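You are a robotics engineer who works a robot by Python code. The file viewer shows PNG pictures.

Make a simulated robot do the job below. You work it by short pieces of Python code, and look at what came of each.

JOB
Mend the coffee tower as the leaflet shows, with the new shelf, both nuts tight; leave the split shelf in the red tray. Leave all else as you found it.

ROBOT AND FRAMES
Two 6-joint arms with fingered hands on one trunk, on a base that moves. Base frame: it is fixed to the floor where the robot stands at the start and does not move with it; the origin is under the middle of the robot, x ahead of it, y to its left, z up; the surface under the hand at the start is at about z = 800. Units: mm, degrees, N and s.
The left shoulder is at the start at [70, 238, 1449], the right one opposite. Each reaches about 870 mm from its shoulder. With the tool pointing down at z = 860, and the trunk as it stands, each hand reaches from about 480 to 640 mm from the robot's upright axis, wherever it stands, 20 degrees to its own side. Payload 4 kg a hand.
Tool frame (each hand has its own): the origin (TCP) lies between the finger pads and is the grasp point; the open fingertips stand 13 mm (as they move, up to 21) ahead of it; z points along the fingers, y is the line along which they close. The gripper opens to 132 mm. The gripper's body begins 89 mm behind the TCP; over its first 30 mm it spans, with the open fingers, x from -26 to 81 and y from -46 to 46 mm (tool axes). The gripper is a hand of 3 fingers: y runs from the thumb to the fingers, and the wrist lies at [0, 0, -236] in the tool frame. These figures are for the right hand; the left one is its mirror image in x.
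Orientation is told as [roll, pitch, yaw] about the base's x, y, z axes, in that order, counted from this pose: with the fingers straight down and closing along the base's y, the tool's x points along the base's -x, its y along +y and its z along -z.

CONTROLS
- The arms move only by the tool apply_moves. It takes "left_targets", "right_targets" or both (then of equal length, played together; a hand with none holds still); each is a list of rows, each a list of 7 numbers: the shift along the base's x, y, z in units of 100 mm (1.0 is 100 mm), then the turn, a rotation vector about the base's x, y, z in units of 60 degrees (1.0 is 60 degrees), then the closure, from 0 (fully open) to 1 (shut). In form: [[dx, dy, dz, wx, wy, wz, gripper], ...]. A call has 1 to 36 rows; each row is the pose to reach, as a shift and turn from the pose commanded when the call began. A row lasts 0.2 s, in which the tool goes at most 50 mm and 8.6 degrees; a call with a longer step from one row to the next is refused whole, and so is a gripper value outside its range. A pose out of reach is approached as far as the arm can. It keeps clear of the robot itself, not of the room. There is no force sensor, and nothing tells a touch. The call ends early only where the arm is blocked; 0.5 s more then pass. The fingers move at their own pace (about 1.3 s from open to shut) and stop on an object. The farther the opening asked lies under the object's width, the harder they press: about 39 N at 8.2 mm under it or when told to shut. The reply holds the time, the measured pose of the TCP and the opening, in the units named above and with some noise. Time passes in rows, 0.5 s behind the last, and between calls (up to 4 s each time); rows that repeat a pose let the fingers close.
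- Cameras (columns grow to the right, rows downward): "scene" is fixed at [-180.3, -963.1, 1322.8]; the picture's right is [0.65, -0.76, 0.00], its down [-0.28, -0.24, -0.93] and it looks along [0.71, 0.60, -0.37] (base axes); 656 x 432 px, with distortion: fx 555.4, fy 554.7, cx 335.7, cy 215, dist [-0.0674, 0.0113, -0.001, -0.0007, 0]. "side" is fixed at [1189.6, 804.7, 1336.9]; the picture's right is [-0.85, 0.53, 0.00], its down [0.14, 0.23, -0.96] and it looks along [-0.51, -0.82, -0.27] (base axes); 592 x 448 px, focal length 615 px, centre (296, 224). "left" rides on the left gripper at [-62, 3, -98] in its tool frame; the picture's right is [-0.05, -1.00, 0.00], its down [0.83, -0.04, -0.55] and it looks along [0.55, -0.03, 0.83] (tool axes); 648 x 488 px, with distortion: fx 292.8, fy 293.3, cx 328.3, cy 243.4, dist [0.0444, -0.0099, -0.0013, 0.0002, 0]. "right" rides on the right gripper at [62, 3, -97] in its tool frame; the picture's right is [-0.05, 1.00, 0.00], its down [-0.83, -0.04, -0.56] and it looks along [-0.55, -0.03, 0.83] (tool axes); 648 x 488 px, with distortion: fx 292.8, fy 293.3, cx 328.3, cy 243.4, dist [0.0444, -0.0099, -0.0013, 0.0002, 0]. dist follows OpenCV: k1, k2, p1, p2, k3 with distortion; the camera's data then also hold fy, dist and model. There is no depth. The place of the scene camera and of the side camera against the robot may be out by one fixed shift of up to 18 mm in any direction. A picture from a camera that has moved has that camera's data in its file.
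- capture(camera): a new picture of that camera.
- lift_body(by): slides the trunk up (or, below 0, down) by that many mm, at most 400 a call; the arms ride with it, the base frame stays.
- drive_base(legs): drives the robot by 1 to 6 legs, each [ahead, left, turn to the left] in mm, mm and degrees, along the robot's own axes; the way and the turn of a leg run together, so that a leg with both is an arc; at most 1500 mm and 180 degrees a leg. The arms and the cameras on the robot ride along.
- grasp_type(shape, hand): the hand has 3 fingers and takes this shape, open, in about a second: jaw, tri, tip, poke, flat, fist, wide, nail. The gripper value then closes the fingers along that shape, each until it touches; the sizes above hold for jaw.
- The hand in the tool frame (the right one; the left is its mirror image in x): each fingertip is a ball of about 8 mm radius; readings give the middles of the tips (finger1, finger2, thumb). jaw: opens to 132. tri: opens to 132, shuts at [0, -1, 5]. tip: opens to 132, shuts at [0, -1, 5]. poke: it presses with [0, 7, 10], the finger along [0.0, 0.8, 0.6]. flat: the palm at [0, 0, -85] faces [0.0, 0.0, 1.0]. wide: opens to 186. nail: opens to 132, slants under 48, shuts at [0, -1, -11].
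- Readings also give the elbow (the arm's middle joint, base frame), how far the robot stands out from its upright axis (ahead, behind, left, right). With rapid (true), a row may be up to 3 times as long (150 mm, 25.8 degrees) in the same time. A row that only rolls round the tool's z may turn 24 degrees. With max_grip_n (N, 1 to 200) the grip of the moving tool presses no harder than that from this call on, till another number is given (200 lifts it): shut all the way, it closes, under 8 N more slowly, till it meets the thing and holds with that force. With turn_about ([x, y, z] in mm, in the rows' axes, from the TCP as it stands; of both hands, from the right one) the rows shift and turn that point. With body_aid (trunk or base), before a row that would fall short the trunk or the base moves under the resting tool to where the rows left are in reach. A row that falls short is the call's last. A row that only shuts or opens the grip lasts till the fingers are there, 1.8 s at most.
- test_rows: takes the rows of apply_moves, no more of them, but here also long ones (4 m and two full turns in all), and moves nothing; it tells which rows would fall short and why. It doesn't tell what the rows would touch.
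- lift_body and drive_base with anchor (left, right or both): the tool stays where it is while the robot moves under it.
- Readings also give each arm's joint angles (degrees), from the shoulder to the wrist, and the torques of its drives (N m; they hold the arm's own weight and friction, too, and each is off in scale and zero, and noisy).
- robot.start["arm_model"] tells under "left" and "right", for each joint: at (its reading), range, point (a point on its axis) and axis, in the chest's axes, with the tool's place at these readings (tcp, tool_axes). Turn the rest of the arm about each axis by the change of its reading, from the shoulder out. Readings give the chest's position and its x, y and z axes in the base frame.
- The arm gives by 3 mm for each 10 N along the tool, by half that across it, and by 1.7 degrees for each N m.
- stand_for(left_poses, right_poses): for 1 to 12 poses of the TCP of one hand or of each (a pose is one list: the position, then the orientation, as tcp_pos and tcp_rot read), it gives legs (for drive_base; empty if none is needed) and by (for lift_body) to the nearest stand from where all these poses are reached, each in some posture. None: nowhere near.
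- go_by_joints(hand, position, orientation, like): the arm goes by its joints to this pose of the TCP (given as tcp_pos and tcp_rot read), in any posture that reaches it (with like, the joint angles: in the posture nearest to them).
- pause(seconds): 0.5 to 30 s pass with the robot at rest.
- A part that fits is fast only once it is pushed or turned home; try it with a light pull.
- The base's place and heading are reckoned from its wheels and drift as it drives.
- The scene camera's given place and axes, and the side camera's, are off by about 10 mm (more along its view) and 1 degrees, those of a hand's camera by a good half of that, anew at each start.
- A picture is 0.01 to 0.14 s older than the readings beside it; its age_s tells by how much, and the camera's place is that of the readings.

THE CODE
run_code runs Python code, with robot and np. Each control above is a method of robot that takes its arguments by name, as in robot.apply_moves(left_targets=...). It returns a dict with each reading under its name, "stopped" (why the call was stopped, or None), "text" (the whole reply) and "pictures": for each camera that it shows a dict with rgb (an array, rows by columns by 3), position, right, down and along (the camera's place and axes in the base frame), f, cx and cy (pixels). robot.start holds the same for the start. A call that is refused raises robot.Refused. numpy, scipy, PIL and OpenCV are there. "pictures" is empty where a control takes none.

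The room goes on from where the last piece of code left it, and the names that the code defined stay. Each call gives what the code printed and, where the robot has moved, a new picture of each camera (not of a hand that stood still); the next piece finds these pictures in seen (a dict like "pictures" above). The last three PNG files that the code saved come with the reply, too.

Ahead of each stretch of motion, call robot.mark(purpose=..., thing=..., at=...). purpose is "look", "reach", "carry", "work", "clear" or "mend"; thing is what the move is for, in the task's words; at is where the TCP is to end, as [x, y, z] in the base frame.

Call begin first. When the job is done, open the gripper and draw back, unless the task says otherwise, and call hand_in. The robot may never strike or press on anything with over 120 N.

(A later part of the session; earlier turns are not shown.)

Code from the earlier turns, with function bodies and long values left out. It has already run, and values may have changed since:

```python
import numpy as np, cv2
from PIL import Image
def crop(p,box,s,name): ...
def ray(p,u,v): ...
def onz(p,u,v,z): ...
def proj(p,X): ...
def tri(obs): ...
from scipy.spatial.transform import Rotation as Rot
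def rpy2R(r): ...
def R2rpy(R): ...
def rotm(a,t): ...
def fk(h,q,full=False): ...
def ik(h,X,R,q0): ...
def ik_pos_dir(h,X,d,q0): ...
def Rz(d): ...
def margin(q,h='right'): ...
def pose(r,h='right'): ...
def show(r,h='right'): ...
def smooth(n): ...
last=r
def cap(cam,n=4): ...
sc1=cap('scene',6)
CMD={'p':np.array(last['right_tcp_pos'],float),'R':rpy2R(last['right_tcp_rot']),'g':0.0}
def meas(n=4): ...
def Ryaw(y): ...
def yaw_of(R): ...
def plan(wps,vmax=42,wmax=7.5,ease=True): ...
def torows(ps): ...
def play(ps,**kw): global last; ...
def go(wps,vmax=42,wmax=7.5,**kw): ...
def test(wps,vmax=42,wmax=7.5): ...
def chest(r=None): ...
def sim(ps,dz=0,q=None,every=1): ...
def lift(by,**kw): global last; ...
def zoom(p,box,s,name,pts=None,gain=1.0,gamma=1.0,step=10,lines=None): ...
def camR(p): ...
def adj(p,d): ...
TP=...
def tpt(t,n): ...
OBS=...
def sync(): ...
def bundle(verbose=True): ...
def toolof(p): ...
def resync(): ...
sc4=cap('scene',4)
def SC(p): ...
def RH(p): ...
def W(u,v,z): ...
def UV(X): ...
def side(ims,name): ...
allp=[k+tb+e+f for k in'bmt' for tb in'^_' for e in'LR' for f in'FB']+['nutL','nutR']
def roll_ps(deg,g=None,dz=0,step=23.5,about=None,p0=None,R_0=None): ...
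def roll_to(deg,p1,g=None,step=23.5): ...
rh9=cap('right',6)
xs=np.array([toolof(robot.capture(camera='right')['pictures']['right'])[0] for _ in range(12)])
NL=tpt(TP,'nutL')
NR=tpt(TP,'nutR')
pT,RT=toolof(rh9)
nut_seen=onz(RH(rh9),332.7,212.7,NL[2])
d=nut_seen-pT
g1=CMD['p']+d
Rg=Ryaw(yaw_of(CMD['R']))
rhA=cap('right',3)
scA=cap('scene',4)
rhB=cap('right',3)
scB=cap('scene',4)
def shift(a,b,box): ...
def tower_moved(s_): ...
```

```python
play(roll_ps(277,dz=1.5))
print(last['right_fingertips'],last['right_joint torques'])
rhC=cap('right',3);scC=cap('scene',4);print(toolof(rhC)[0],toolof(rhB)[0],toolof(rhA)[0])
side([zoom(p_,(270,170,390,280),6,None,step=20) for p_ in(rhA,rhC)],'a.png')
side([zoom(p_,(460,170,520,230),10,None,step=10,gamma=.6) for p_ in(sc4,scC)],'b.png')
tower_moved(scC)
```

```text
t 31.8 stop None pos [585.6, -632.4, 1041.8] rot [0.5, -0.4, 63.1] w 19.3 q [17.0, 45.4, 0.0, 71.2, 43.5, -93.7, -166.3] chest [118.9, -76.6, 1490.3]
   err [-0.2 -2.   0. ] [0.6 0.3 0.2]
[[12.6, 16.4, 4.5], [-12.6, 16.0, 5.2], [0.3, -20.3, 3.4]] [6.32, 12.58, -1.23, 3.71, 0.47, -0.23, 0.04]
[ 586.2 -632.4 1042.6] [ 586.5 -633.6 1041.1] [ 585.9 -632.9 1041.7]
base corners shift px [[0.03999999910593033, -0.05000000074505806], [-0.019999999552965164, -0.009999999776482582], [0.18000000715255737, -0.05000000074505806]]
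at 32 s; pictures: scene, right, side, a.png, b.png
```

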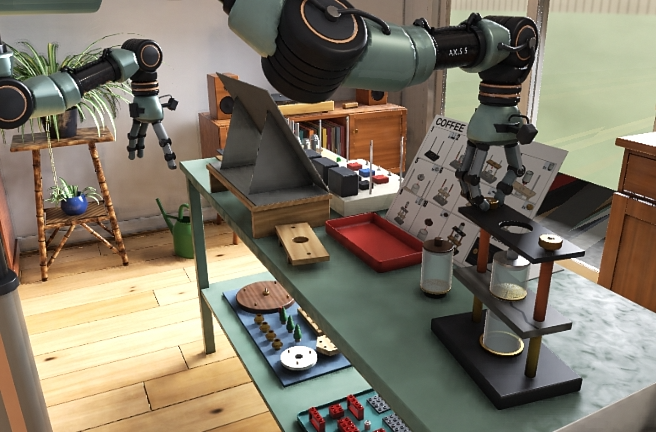

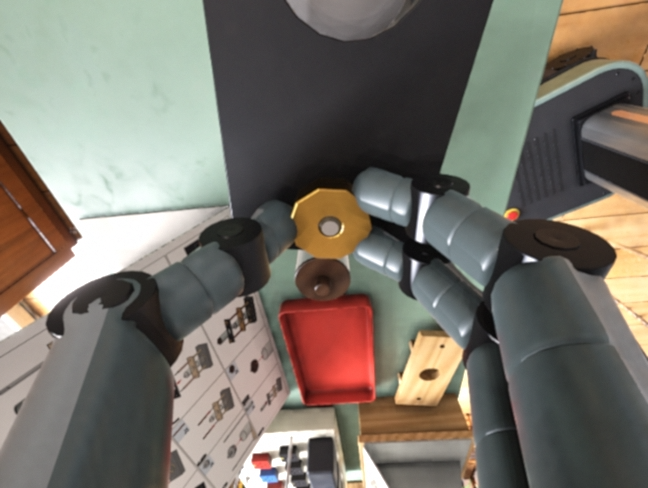

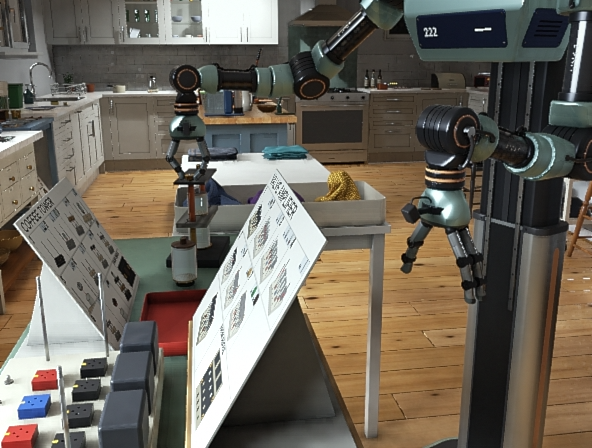

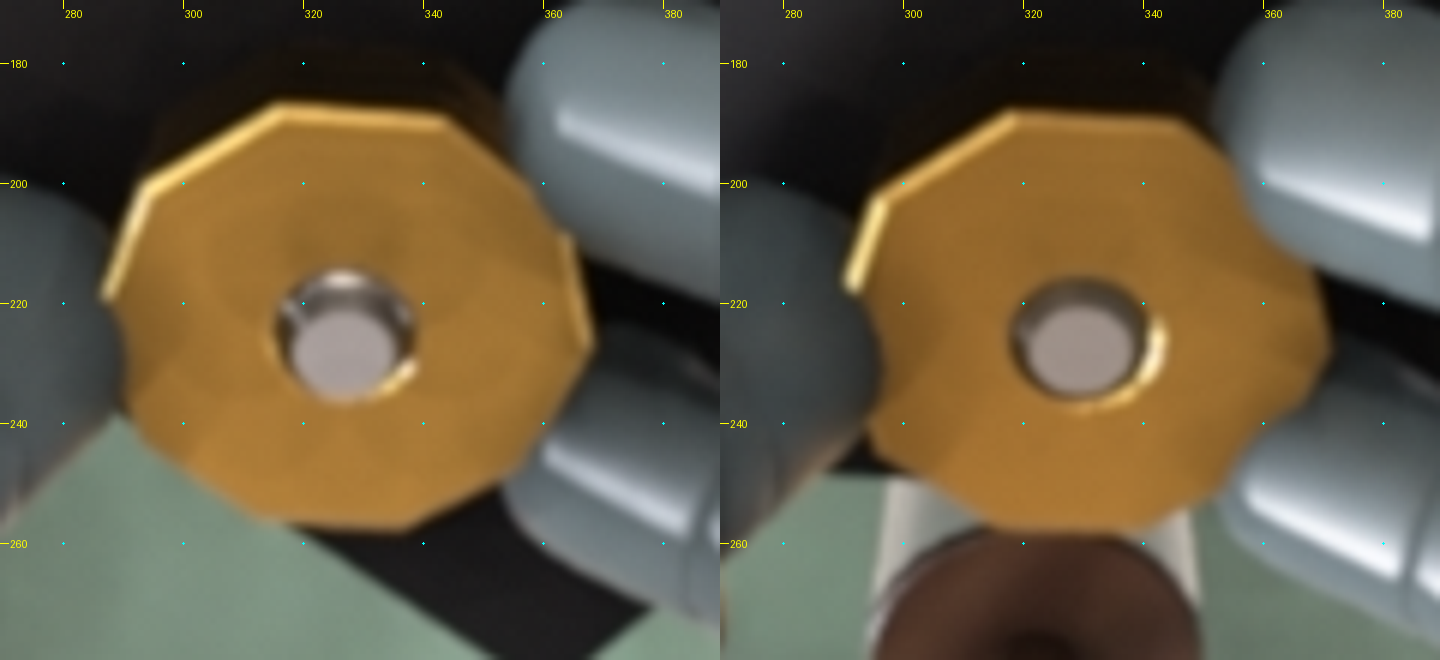

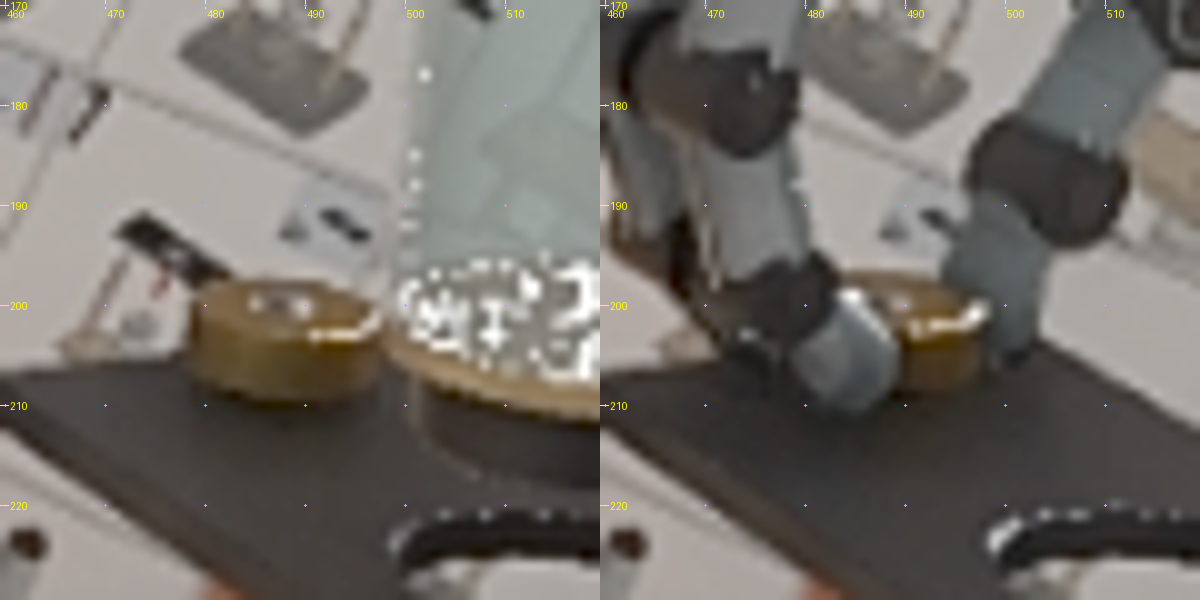

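```python
def cycle(deg,z_grip,dz,pull=0,gopen=0.68,step=23.6,xy=None):
    """open, roll back by -deg, shut, roll by deg while moving dz; pull is added over the last rows"""
    p=CMD['p'].copy();R=CMD['R']
    ps=[(p.copy(),R,gopen)]
    if xy is not None: p[:2]=xy
    back=roll_ps(-deg,g=gopen,dz=z_grip-p[2],step=step,p0=p);ps+=back
    p1,R1,_=back[-1];ps.append((p1,R1,1.0))
    fw=roll_ps(deg,g=1.0,dz=dz,step=step,p0=p1,R_0=R1)
    n=len(fw);fw=[(q+[0,0,pull*max(0,(i-(n-4))/3)],r_,g) for i,(q,r_,g) in enumerate(fw)]
    return ps+fw
def nutview(name='a.png',ref=None,sbox=(460,170,520,230)):
    global rhN,scN
    rhN=cap('right',3);scN=cap('scene',4);print('tcp',toolof(rhN)[0],last['right_fingertips'],last['right_joint torques'])
    side([zoom(rhN,(270,170,390,280),5,None,step=20),zoom(scN,sbox,10,None,gamma=.6)],name);tower_moved(scN)
robot.mark(purpose='work',thing='far nut, unscrewing',at=CMD['p'].round(1).tolist())
play(cycle(328,1041.7,1.15,pull=3),max_grip_n=20)
nutview()
```

```text
t 40.1 stop None pos [585.8, -631.3, 1043.7] rot [0.5, -0.6, 63.0] w 19.3 q [16.7, 45.7, 0.0, 71.6, 44.1, -93.6, -165.9] chest [119.2, -79.3, 1489.3]
   err [-0.  -0.9 -2.2] [0.8 0.2 0.2]
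tcp [ 587.4 -633.1 1043.8] [[11.7, 16.8, 5.0], [-12.6, 16.0, 5.2], [0.3, -20.3, 3.4]] [6.57, 14.45, -1.34, 5.04, 0.28, -0.64, 0.03]
base corners shift px [[0.05000000074505806, -0.05000000074505806], [-0.009999999776482582, -0.009999999776482582], [0.15000000596046448, -0.029999999329447746]]
at 40 s; pictures: scene, side, a.png
```

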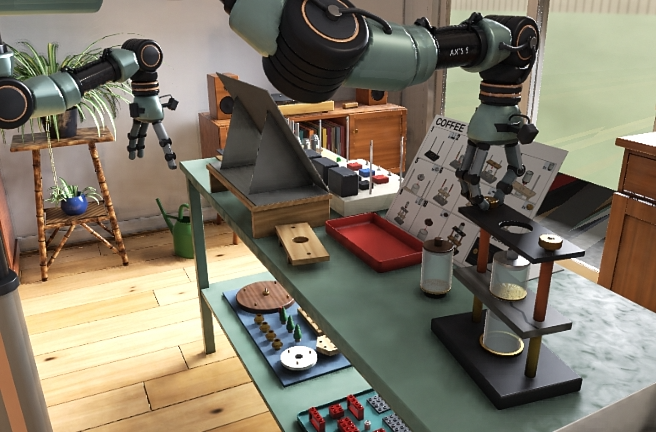

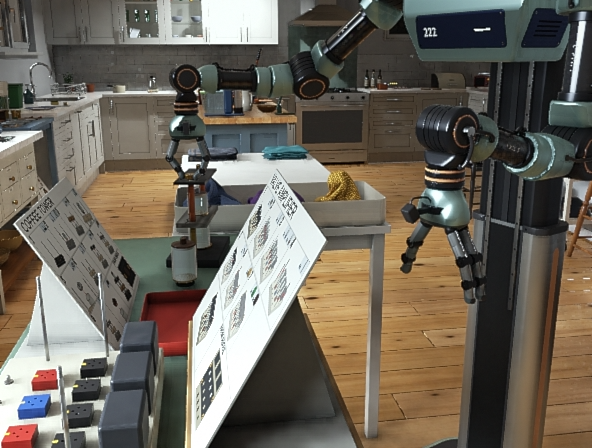

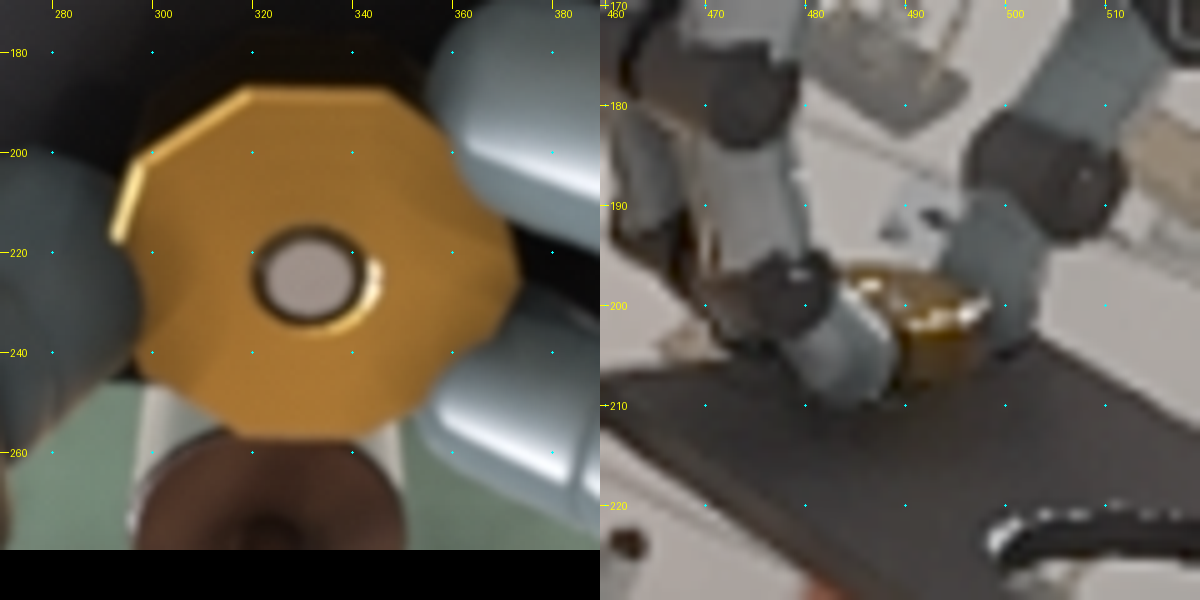

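```python
def unscrew(n,zg,rise=1.0,pull=3,sbox=(465,180,510,220)):
    ims=[]
    for k in range(n):
        r=play(cycle(328,zg,rise,pull=pull),max_grip_n=20);zg+=rise
        p=cap('right',2);s_=cap('scene',3)
        ez=(toolof(p)[0][2]+r['right_tcp_pos'][2])/2-CMD['p'][2]
        print('   stroke',k,'ez',round(ez,2),'tq',r['right_joint torques'],r['right_fingertips'])
        a=zoom(p,(280,175,385,270),4,None,step=20);b=zoom(s_,sbox,9,None,gamma=.6)
        im=Image.new('RGB',(420,380+b.height));im.paste(a,(0,0));im.paste(b,(0,380));ims.append(im)
        if r['stopped'] or ez>-1.0 or r['right_grip_width']<12: break
    side(ims,'a.png');tower_moved(s_);return zg
zg=unscrew(3,1042.8)
```

```text
t 48.3 stop None pos [586.6, -629.9, 1044.5] rot [0.6, -0.9, 63.0] w 20.8 q [17.0, 45.6, 0.0, 71.5, 44.1, -93.9, -165.9] chest [119.0, -78.1, 1490.8]
   err [ 0.8  0.5 -2.3] [1.1 0.1 0.2]
   stroke 0 ez -2.07 tq [7.2, 15.76, -1.2, 3.82, -0.75, -0.51, 0.02] [[11.4, 16.8, 6.3], [-12.1, 13.1, 4.7], [-0.4, -21.1, 3.1]]
t 56.8 stop None pos [586.3, -630.5, 1045.8] rot [0.2, -0.5, 62.8] w 20.7 q [16.5, 45.8, 0.0, 72.3, 44.2, -93.9, -165.3] chest [119.4, -77.7, 1489.6]
   err [ 0.5 -0.1 -2. ] [ 0.5 -0.1 -0.1]
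   stroke 1 ez -1.78 tq [8.08, 17.08, -1.07, 4.69, -0.71, -0.4, -0.02] [[12.6, 16.6, 4.7], [-13.1, 14.1, 4.3], [-0.3, -21.1, 4.2]]
t 65.3 stop None pos [584.7, -631.4, 1048.9] rot [0.3, -0.4, 63.0] w 22.5 q [16.5, 46.2, 0.0, 72.6, 44.5, -94.2, -165.2] chest [118.0, -77.6, 1489.4]
   err [-1.1 -1.   0.1] [0.5 0.1 0.1]
   stroke 2 ez 0.26 tq [5.68, 14.01, -1.24, 3.8, 0.02, 0.05, 0.15] [[12.2, 15.8, 4.6], [-11.6, 13.7, 3.7], [0.1, -21.4, 2.7]]
base corners shift px [[0.029999999329447746, -0.05000000074505806], [-0.019999999552965164, -0.019999999552965164], [0.15000000596046448, -0.05000000074505806]]
at 65 s; pictures: scene, right, side, a.png
```

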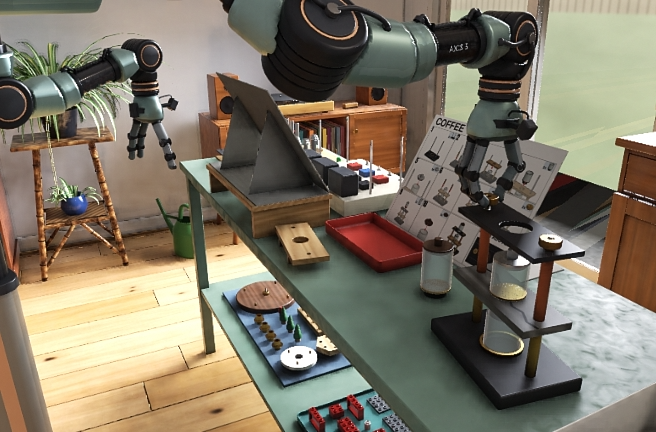

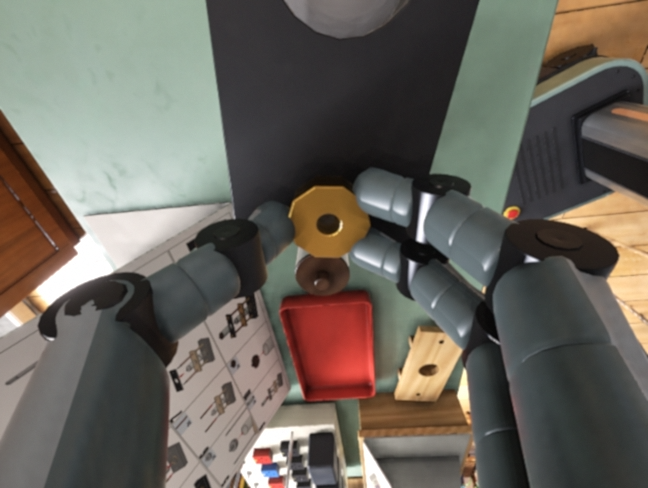

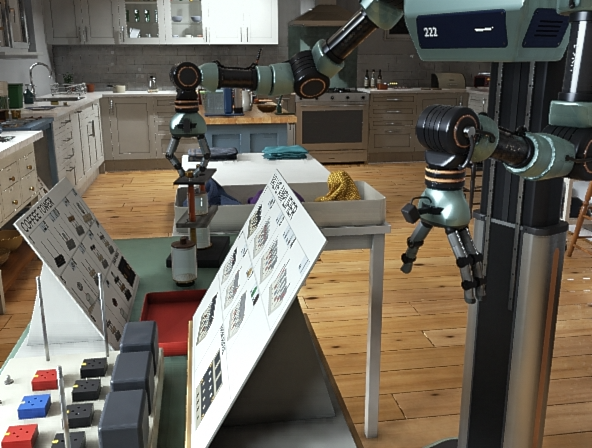

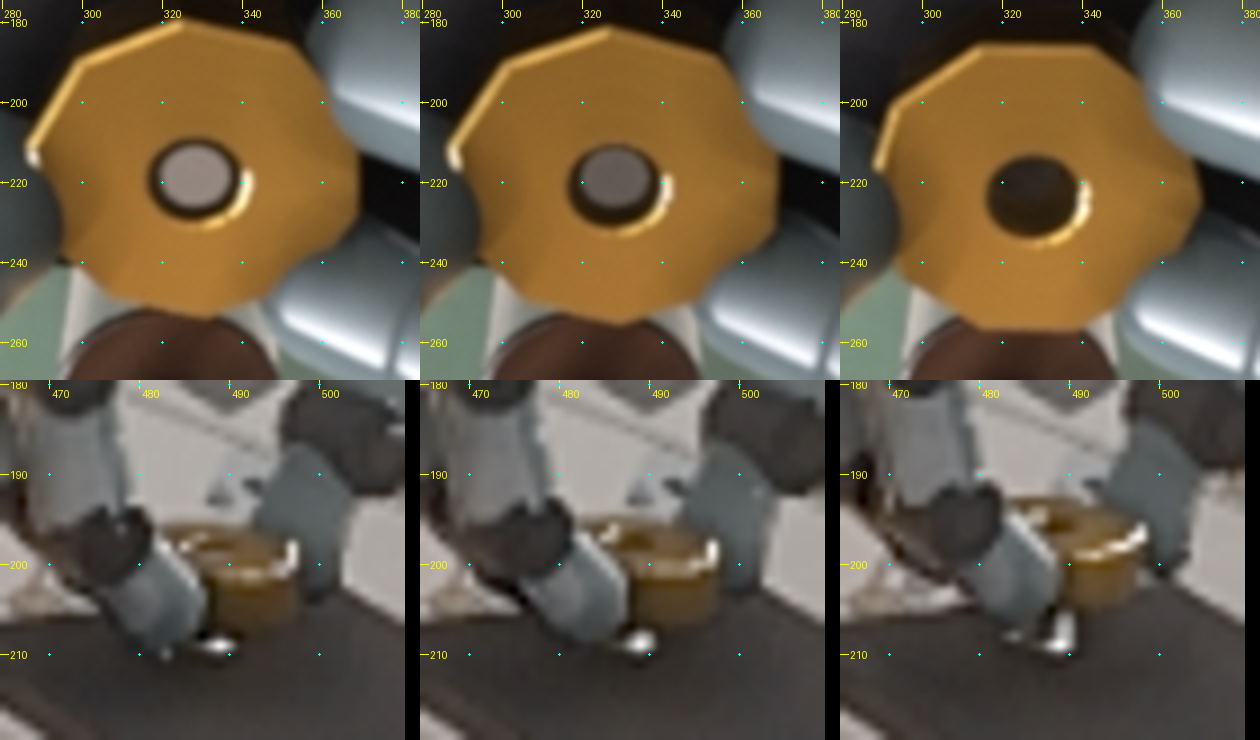

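```python
rhD=cap('right',3);NUTL_FREE=(CMD['p'].copy(),toolof(rhD)[0],np.array(last['right_tcp_pos']))
A=np.array([np.cos(np.radians(TP['psi'])),np.sin(np.radians(TP['psi'])),0]);N=np.array([A[1],-A[0],0]);Z=np.array([0,0,1.])
PP=W(660,-140,0);PN1=PP+50*A;PN2=PP-50*A;print(PP,PN1,PN2)
p=CMD['p'].copy()
robot.mark(purpose='carry',thing='far nut, to the table',at=(PN1+Z*815).round(1).tolist())
go([(p+Z*15,None,None)],6)
print(last['right_fingertips'])
rhE=cap('right',2);scE=cap('scene',3)
side([zoom(rhE,(270,130,390,280),4,None,step=20),zoom(scE,(460,160,520,220),10,None,gamma=.6)],'a.png')
```

```text
[ 540.1 -404.3    0. ] [ 568.3 -363.     0. ] [ 512.  -445.7    0. ]
t 66.6 stop None pos [585.2, -630.6, 1065.3] rot [0.3, -0.4, 62.7] w 22.5 q [16.7, 47.5, 0.0, 74.5, 45.7, -96.0, -163.9] chest [117.6, -77.7, 1489.4]
   err [-0.6 -0.2  1.5] [ 0.5  0.1 -0.2]
[[12.2, 15.8, 4.6], [-11.7, 15.0, 3.8], [0.0, -21.4, 3.6]]
at 67 s; pictures: scene, right, side, a.png
```

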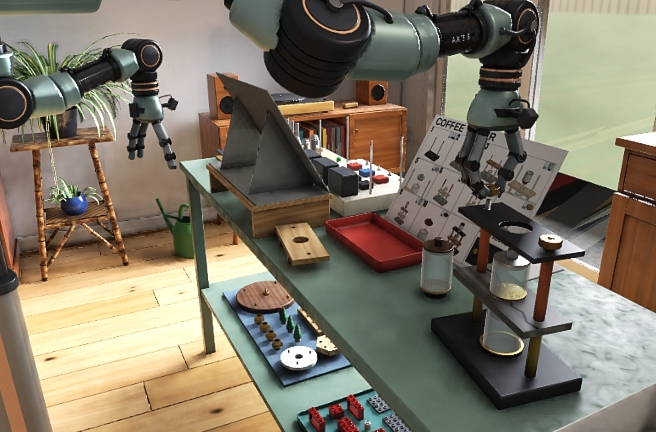

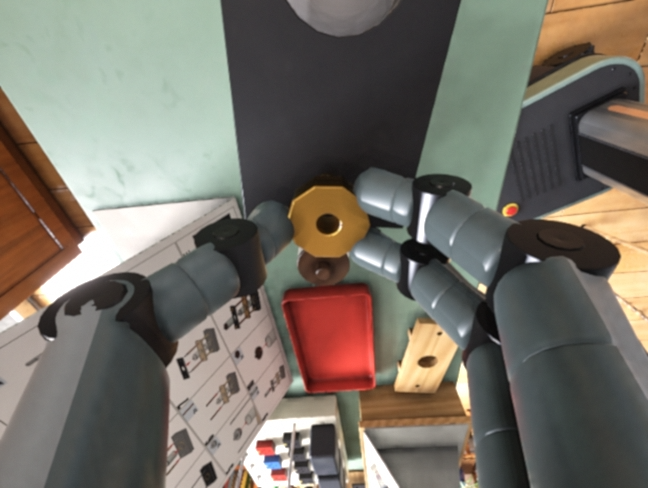

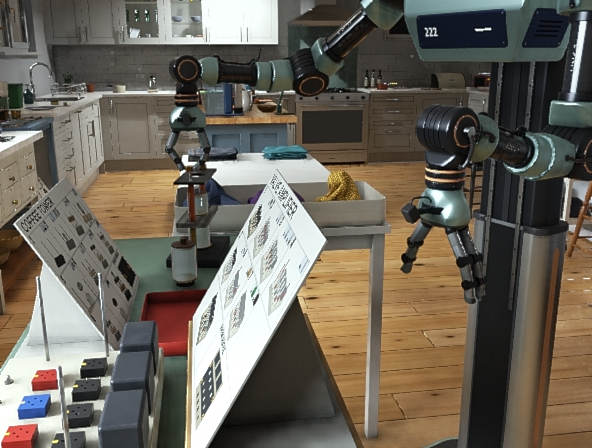

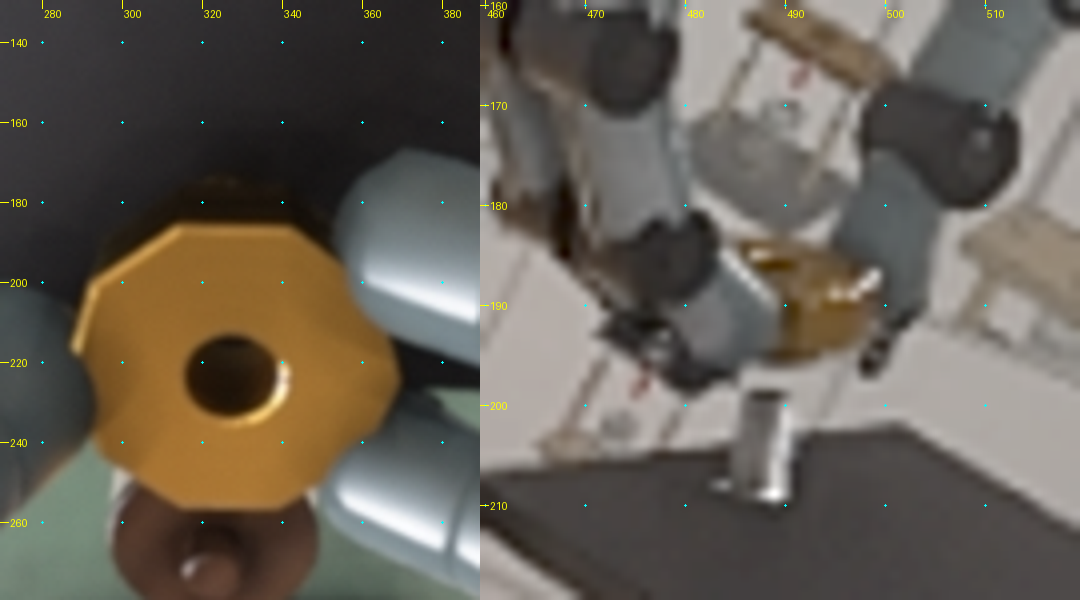

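```python
wps=[((572,-560,1064),Ryaw(42),None),((565,-450,975),Ryaw(8),None),(PN1+Z*865,Ryaw(-28),None),(PN1+Z*826,Ryaw(-38),None),(PN1+Z*814.5,None,None,6)]
ps=plan(wps,40,8.3);q=sim(ps,every=4)
play(ps)
rhF=cap('right',3);scF=cap('scene',3);print(toolof(rhF)[0],last['right_joint torques'],last['right_fingertips'])
u,v=proj(SC(scF),PN1+Z*810)[0].astype(int)
side([zoom(rhF,(270,150,390,280),4,None,step=20),zoom(scF,(u-30,v-35,u+30,v+25),10,None,gamma=.6)],'a.png')
```

```text
0 [ 583.2 -617.3 1063.8] 59 [  15.9   46.3   76.7   44.5  -96.6 -158.4] 0.0
4 [ 569.1 -514.1 1026.9] 28 [   8.5   35.7   90.8   35.8  -99.1 -117.2] 0.0
8 [ 566.  -422.7  940.4] -3 [  6.5  17.3  86.2  17.3 -92.9 -87.7] 0.0
12 [ 568.3 -363.   839.9] -34 [  9.9   6.1  65.9   6.2 -76.  -58. ] 0.0
15 [ 568.3 -363.   814.5] -38 [ 12.1   5.7  58.2   5.9 -70.4 -55.1] 0.0
t 70.8 stop None pos [567.6, -365.0, 816.0] rot [0.5, -0.2, -37.9] w 23.6 q [11.0, 6.1, 0.0, 59.8, 6.7, -70.5, -55.4] chest [118.2, -75.3, 1490.1]
   err [-0.7 -2.   1.5] [ 0.3 -0.5  0.1]
[ 567.9 -363.2  815.5] [6.22, 1.88, -1.25, 4.39, -0.03, 0.16, 0.08] [[12.2, 15.8, 4.6], [-11.7, 15.0, 3.8], [-0.1, -20.8, 3.3]]
at 71 s; pictures: scene, right, side, a.png
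```

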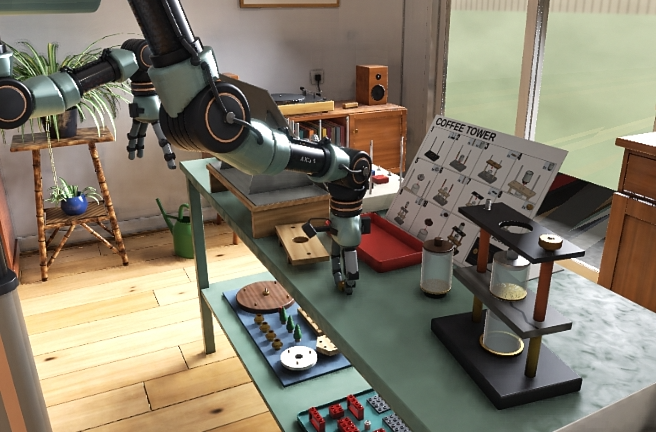

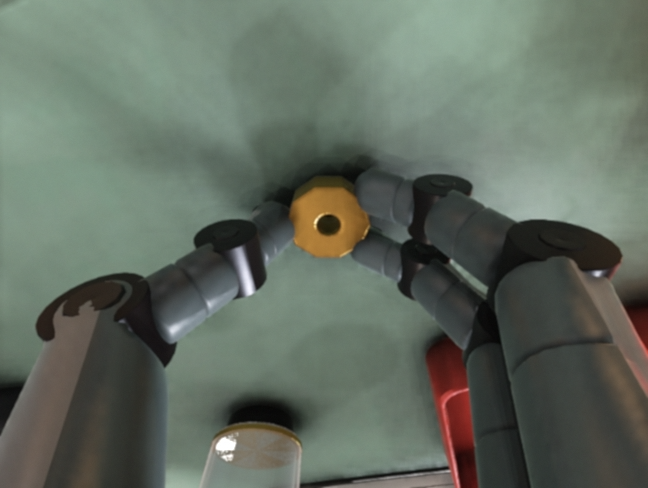

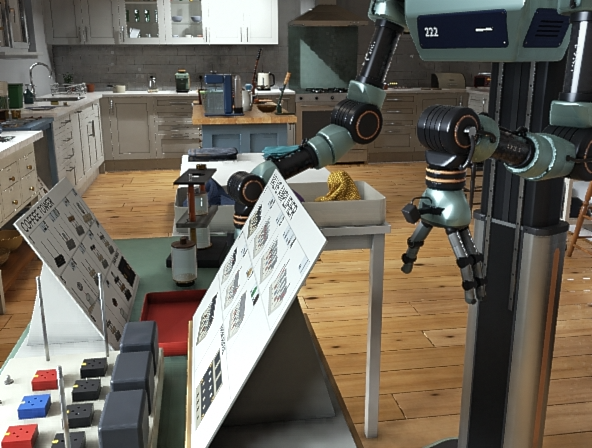

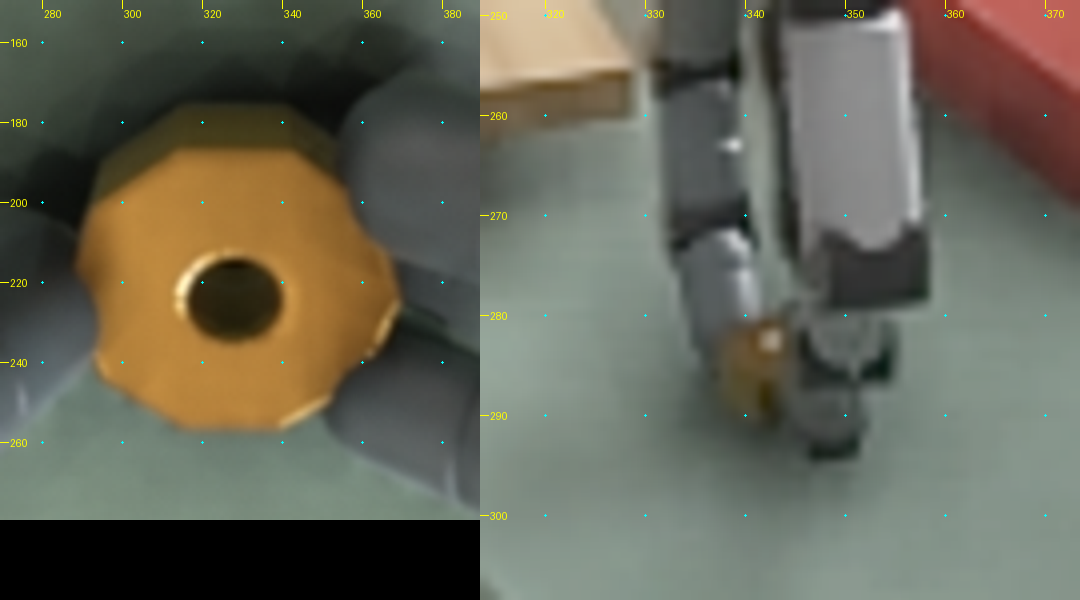

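```python
NUT1_PARK=(CMD['p'].copy(),toolof(rhF)[0],np.array(last['right_tcp_pos']))
robot.mark(purpose='clear',thing='far nut',at=(PN1+Z*850).round(1).tolist())
play([(PN1+Z*815.5,CMD['R'],0.64)])
robot.mark(purpose='reach',thing='near nut',at=[float(NR[0]),float(NR[1]),1054])
wps=[(PN1+Z*850,None,None,30),((566,-440,975),Ryaw(-95),0.6),((560,-545,1066),Ryaw(-155),0.58),((535,-680,1072),Ryaw(-220),0.58),((NR[0],NR[1],1066),Ryaw(-270),0.58),((NR[0],NR[1],1054),Ryaw(-278),0.58,15)]
ps=plan(wps,42,18);q=sim(ps,every=2)
try: play(ps)
except robot.Refused as e: print(e)
rhG=cap('right',4);print(toolof(rhG)[0])
zoom(rhG,(180,100,480,340),4,'a.png',gamma=.7,step=20,pts=proj(RH(rhG),[tpt(TP,k) for k in allp]))
```

```text
t 71.5 stop None pos [569.4, -365.3, 814.5] rot [0.5, -0.2, -37.8] w 27.5 q [11.1, 6.1, 0.0, 59.9, 6.7, -70.6, -55.4] chest [118.4, -75.4, 1490.1]
   err [ 1.1 -2.3 -1. ] [ 0.3 -0.5  0.2]
0 [ 568.3 -363.   829.7] -38 [ 10.6   6.2  62.8   6.4 -73.7 -54.8] 0.0
2 [ 567.5 -389.9  893.6] -58 [  7.2  11.1  78.3  11.1 -85.7 -34.2] 0.0
4 [ 566.2 -431.6  961.4] -89 [  6.4  20.   89.1  20.1 -95.6  -1.4] 0.0
6 [ 563.3 -487.8 1016.4] -122 [  6.7  32.3  93.3  32.7 -99.5  34.2] 0.0
8 [ 559.5 -547.9 1066.1] -156 [  7.1  45.5  93.1  45.9 -99.3  68.8] 0.0
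10 [ 546.3 -618.8 1069.3] 169 [  5.1  54.9  85.1  54.7 -92.3  96.6] 0.0
12 [ 531.6 -687.7 1071.4] 135 [  5.6  60.2  74.2  59.9 -87.6 121.1] 0.0
14 [ 507.  -743.5 1067.3] 101 [  5.4  63.4  64.2  63.7 -83.7 145.9] 0.0
16 [ 498.9 -761.8 1054. ] 82 [  7.6  62.   58.3  62.  -82.4 160.2] 0.0
row 3 steps farther than a row can; nothing moved
[ 568.9 -364.8  815.9]
at 72 s; pictures: scene, right, side, a.png
```

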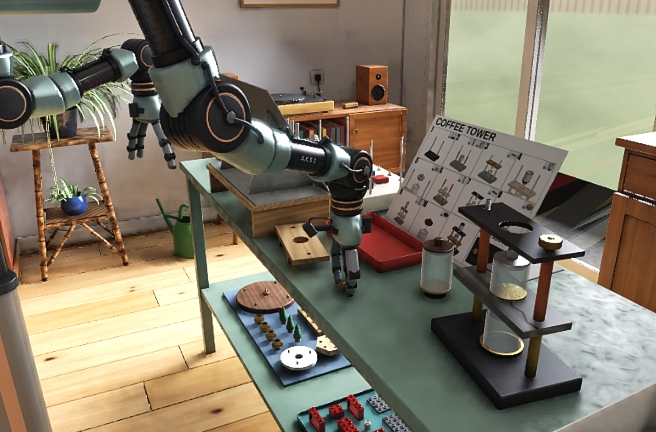

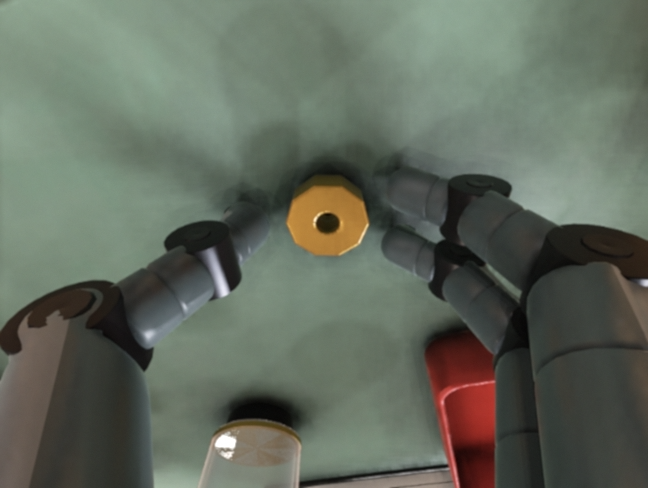

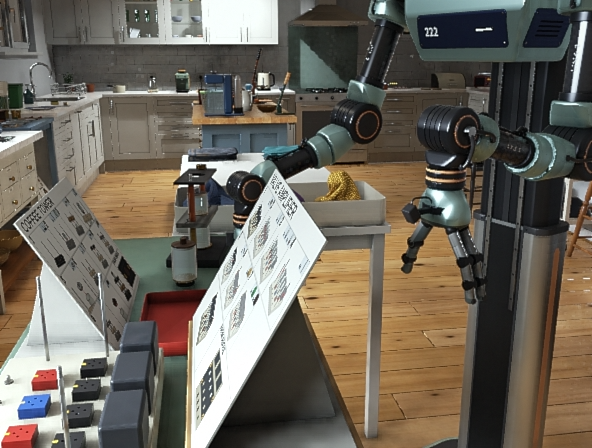

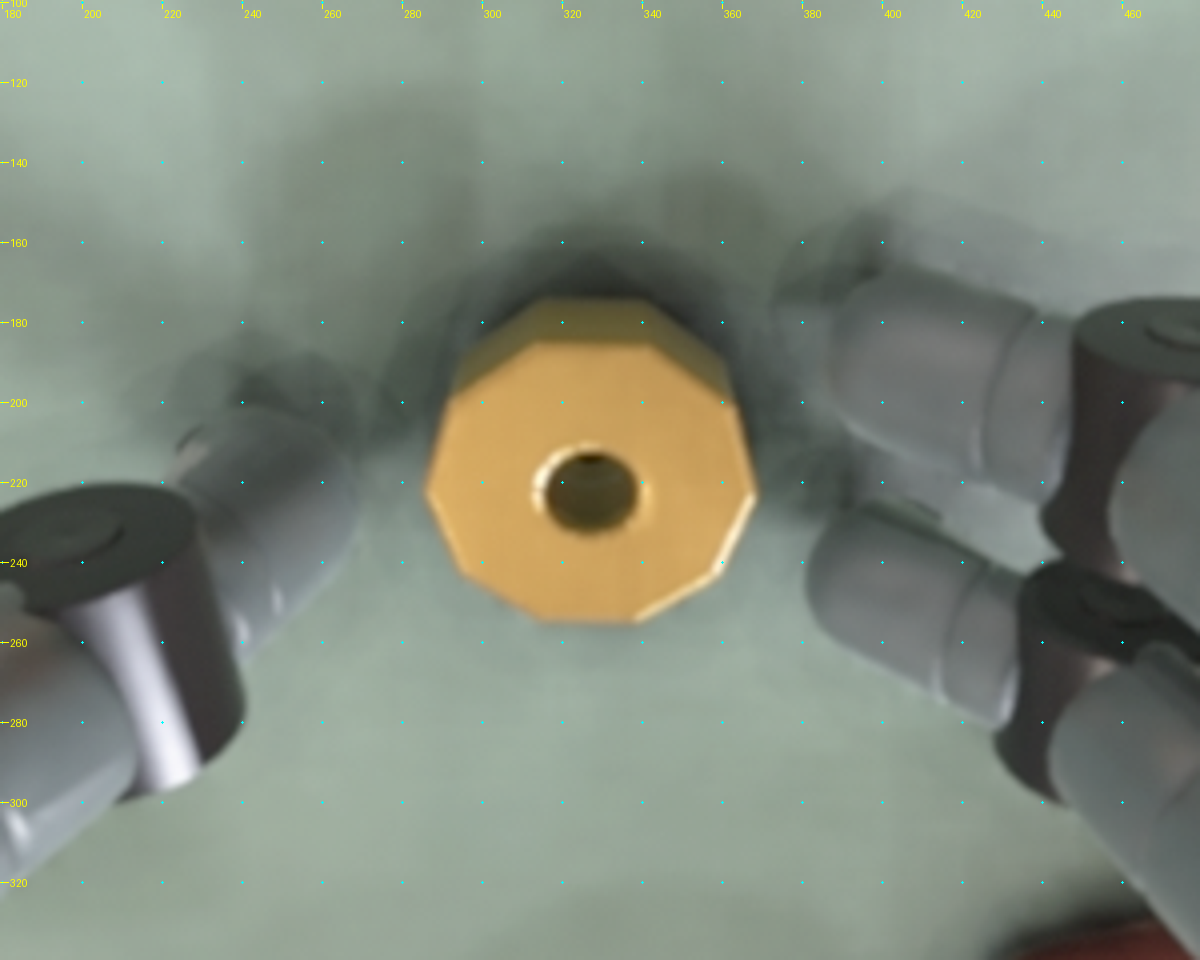

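```python
N1=onz(RH(rhG),327.2,221,814.7);print('nut1 on table',N1)
wps=[(PN1+Z*850,Ryaw(-44),None,30),((566,-440,975),Ryaw(-74),0.6),((560,-545,1066),Ryaw(-104),0.58),((535,-680,1072),Ryaw(-135),0.58),((NR[0],NR[1],1064),Ryaw(-160),0.58)]
ps=plan(wps,42,8.3)
ps+=[(p+Z*(-10*(i+1)/5),R,g) for i,(p,R,g) in enumerate(roll_ps(-117,g=0.58,p0=ps[-1][0],R_0=ps[-1][1]))]
play(ps)
rhG=cap('right',4);print(toolof(rhG)[0])
zoom(rhG,(180,100,480,340),4,'a.png',gamma=.7,step=20,pts=proj(RH(rhG),[tpt(TP,k) for k in allp]))
```

```text
nut1 on table [ 567.3 -364.4  814.7]
Traceback (most recent call last):
  File "code33", line 6, in <module>
    play(ps)
    ~~~~^^^^
  File "code8", line 40, in play
    r=robot.apply_moves(right_targets=torows(ps),**kw);last=r
Refused: row 18 steps farther than a row can; nothing moved
at 72 s; pictures: scene, side
```

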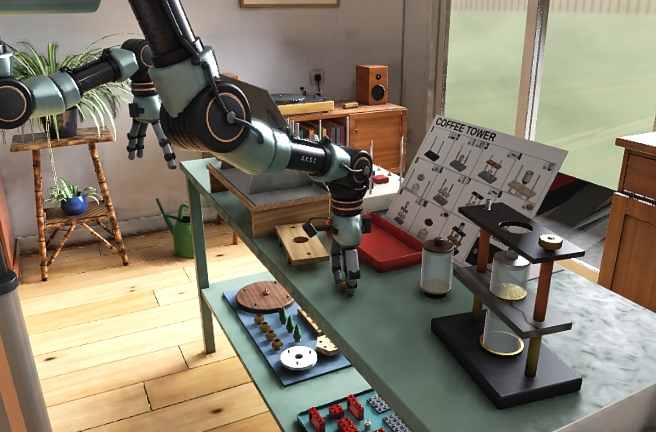

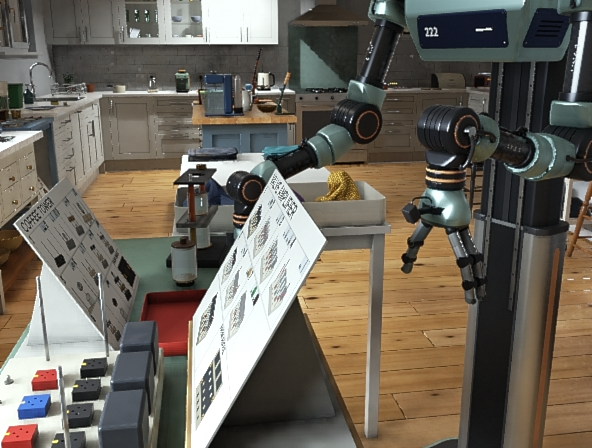

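```python
wps=[(PN1+Z*850,Ryaw(-44),None,30),((566,-440,975),Ryaw(-74),0.6),((560,-545,1066),Ryaw(-104),0.58),((535,-680,1072),Ryaw(-135),0.58),((NR[0],NR[1],1060),Ryaw(-160),0.58)]
ps=plan(wps,42,8.3)
ps+=roll_ps(-117,g=0.58,dz=-6,p0=ps[-1][0],R_0=ps[-1][1])
play(ps)
rhG=cap('right',4);print(toolof(rhG)[0])
zoom(rhG,(180,100,480,340),4,'a.png',gamma=.7,step=20,pts=proj(RH(rhG),[tpt(TP,k) for k in allp]))
```

```text
t 77.2 stop None pos [499.0, -763.9, 1054.1] rot [0.4, -0.5, 83.2] w 55.1 q [7.2, 62.5, 0.0, 58.9, 62.8, -83.1, 159.4] chest [116.8, -78.3, 1489.1]
   err [ 0.1 -2.1  0.1] [0.5 0.3 0.2]
[ 498.8 -762.1 1054.7]
at 77 s; pictures: scene, right, side, a.png
```

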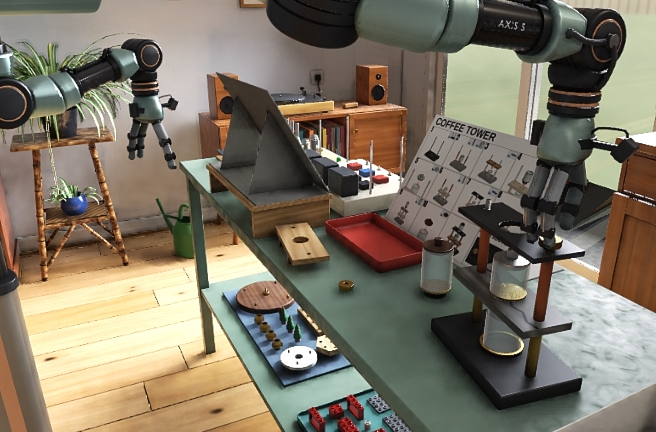

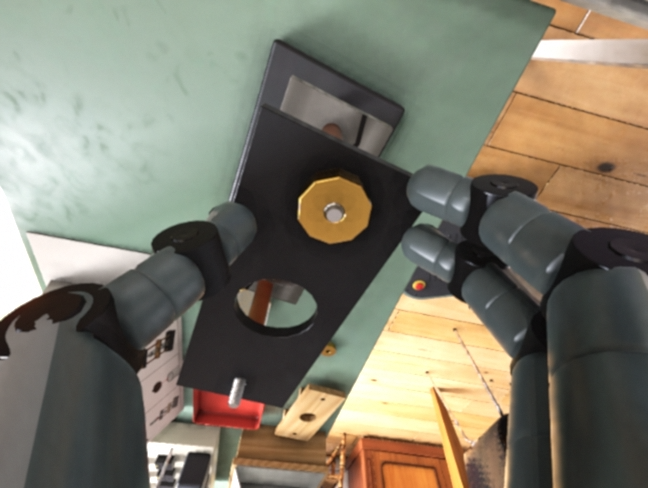

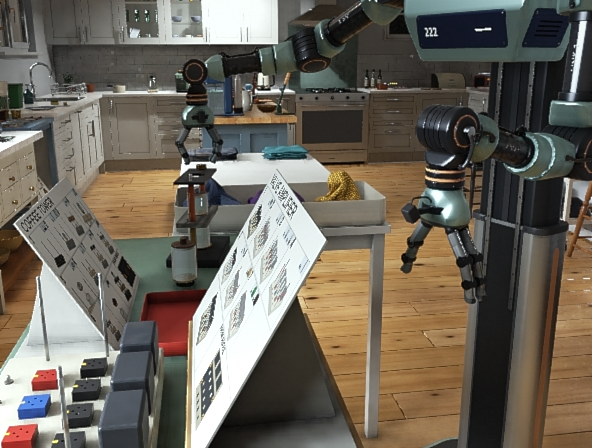

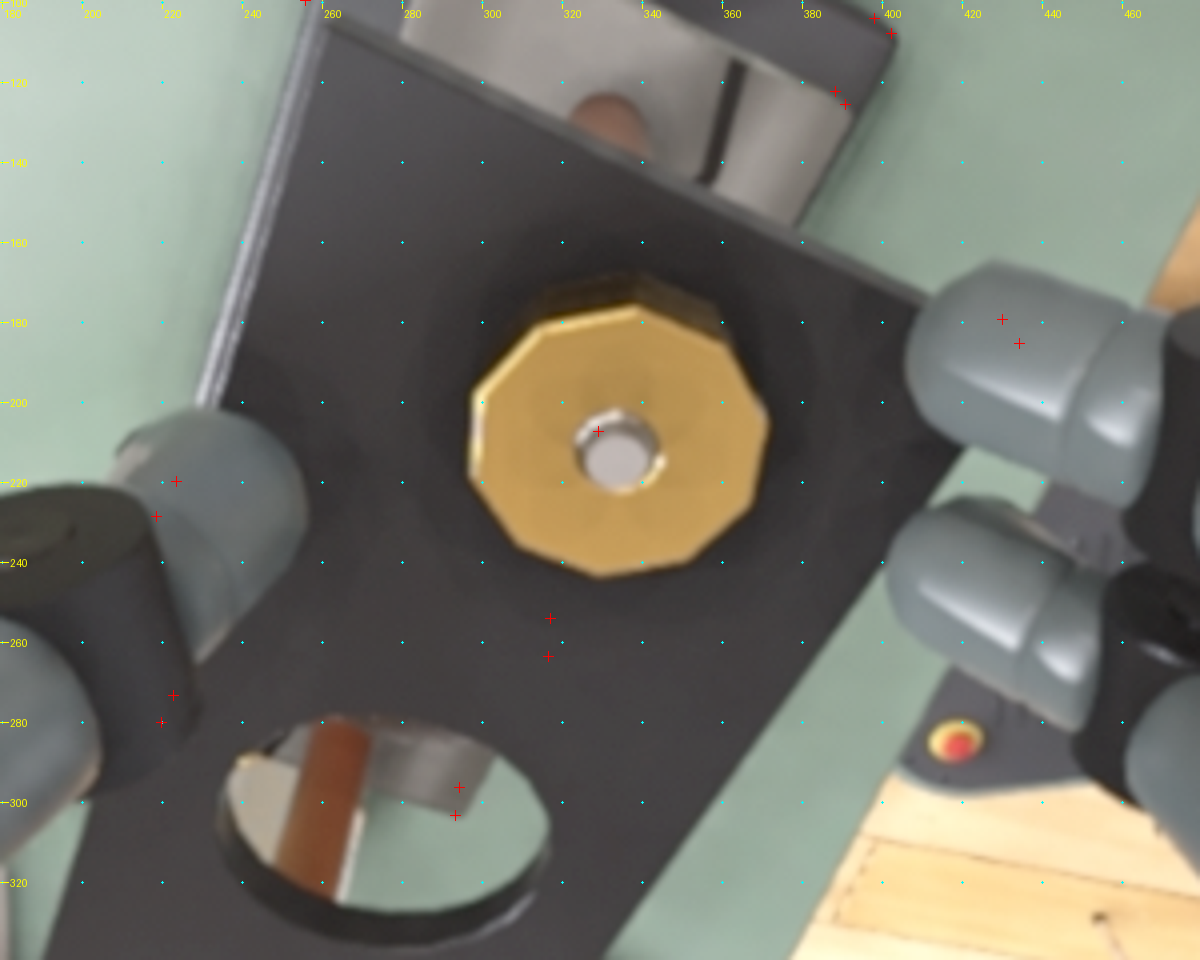

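```python
CMD['R']=Rot.from_rotvec(np.radians([0.5,0.2,0.1])).as_matrix()@CMD['R']
pT,RT=toolof(rhG);nut_seen=onz(RH(rhG),333.6,210.8,NR[2]);print(NR,nut_seen,RT.T@(nut_seen-pT))
d=nut_seen-pT;d[2]=0
g1=CMD['p']+d;g1[2]=1040.7;Rg=Ryaw(yaw_of(CMD['R'])-4);print(g1)
robot.mark(purpose='reach',thing='near nut',at=g1.round(1).tolist())
play([((CMD['p']+g1)/2,Rg,0.62),(g1,Rg,0.66),(g1,Rg,1.0)],max_grip_n=20)
print(last['right_fingertips'])
rhA2=cap('right',3)
robot.mark(purpose='work',thing='near nut, unscrewing',at=g1.round(1).tolist())
play(roll_ps(20,step=10)+roll_ps(308,dz=1.0,p0=CMD['p'],R_0=roll_ps(20)[-1][1]))
nutview(sbox=(525,205,585,265))
zoom(rhA2,(270,170,390,280),5,'b.png',step=20)
```

```text
[ 498.9 -761.8 1039.5] [ 497.4 -760.  1039.5] [-1.8  1.6 15.2]
[ 497.4 -759.7 1040.7]
t 79.5 stop None pos [496.7, -760.9, 1040.8] rot [0.2, -0.2, 79.3] w 21.8 q [6.2, 61.5, 0.0, 58.7, 62.3, -81.3, 163.3] chest [116.7, -78.2, 1489.0]
   err [-0.7 -1.2  0.1] [0.2 0.2 0.2]
[[12.3, 16.4, 5.2], [-11.6, 15.5, 4.9], [-0.8, -22.4, 4.0]]
t 83.1 stop None pos [497.4, -761.1, 1041.9] rot [0.3, 0.0, 46.8] w 22.3 q [6.2, 61.6, 0.0, 59.0, 62.3, -81.4, -164.2] chest [117.3, -78.7, 1489.1]
   err [-0.  -1.4  0.2] [ 0.2  0.2 -0.3]
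tcp [ 497.9 -761.7 1041.1] [[12.3, 16.4, 5.2], [-11.6, 15.5, 4.9], [-0.7, -21.4, 2.8]] [4.13, 18.4, -1.2, 1.39, -0.37, -0.37, -0.07]
base corners shift px [[-0.019999999552965164, -0.05999999865889549], [-0.05999999865889549, -0.019999999552965164], [0.10999999940395355, -0.05000000074505806]]
at 83 s; pictures: scene, right, side, a.png, b.png
```

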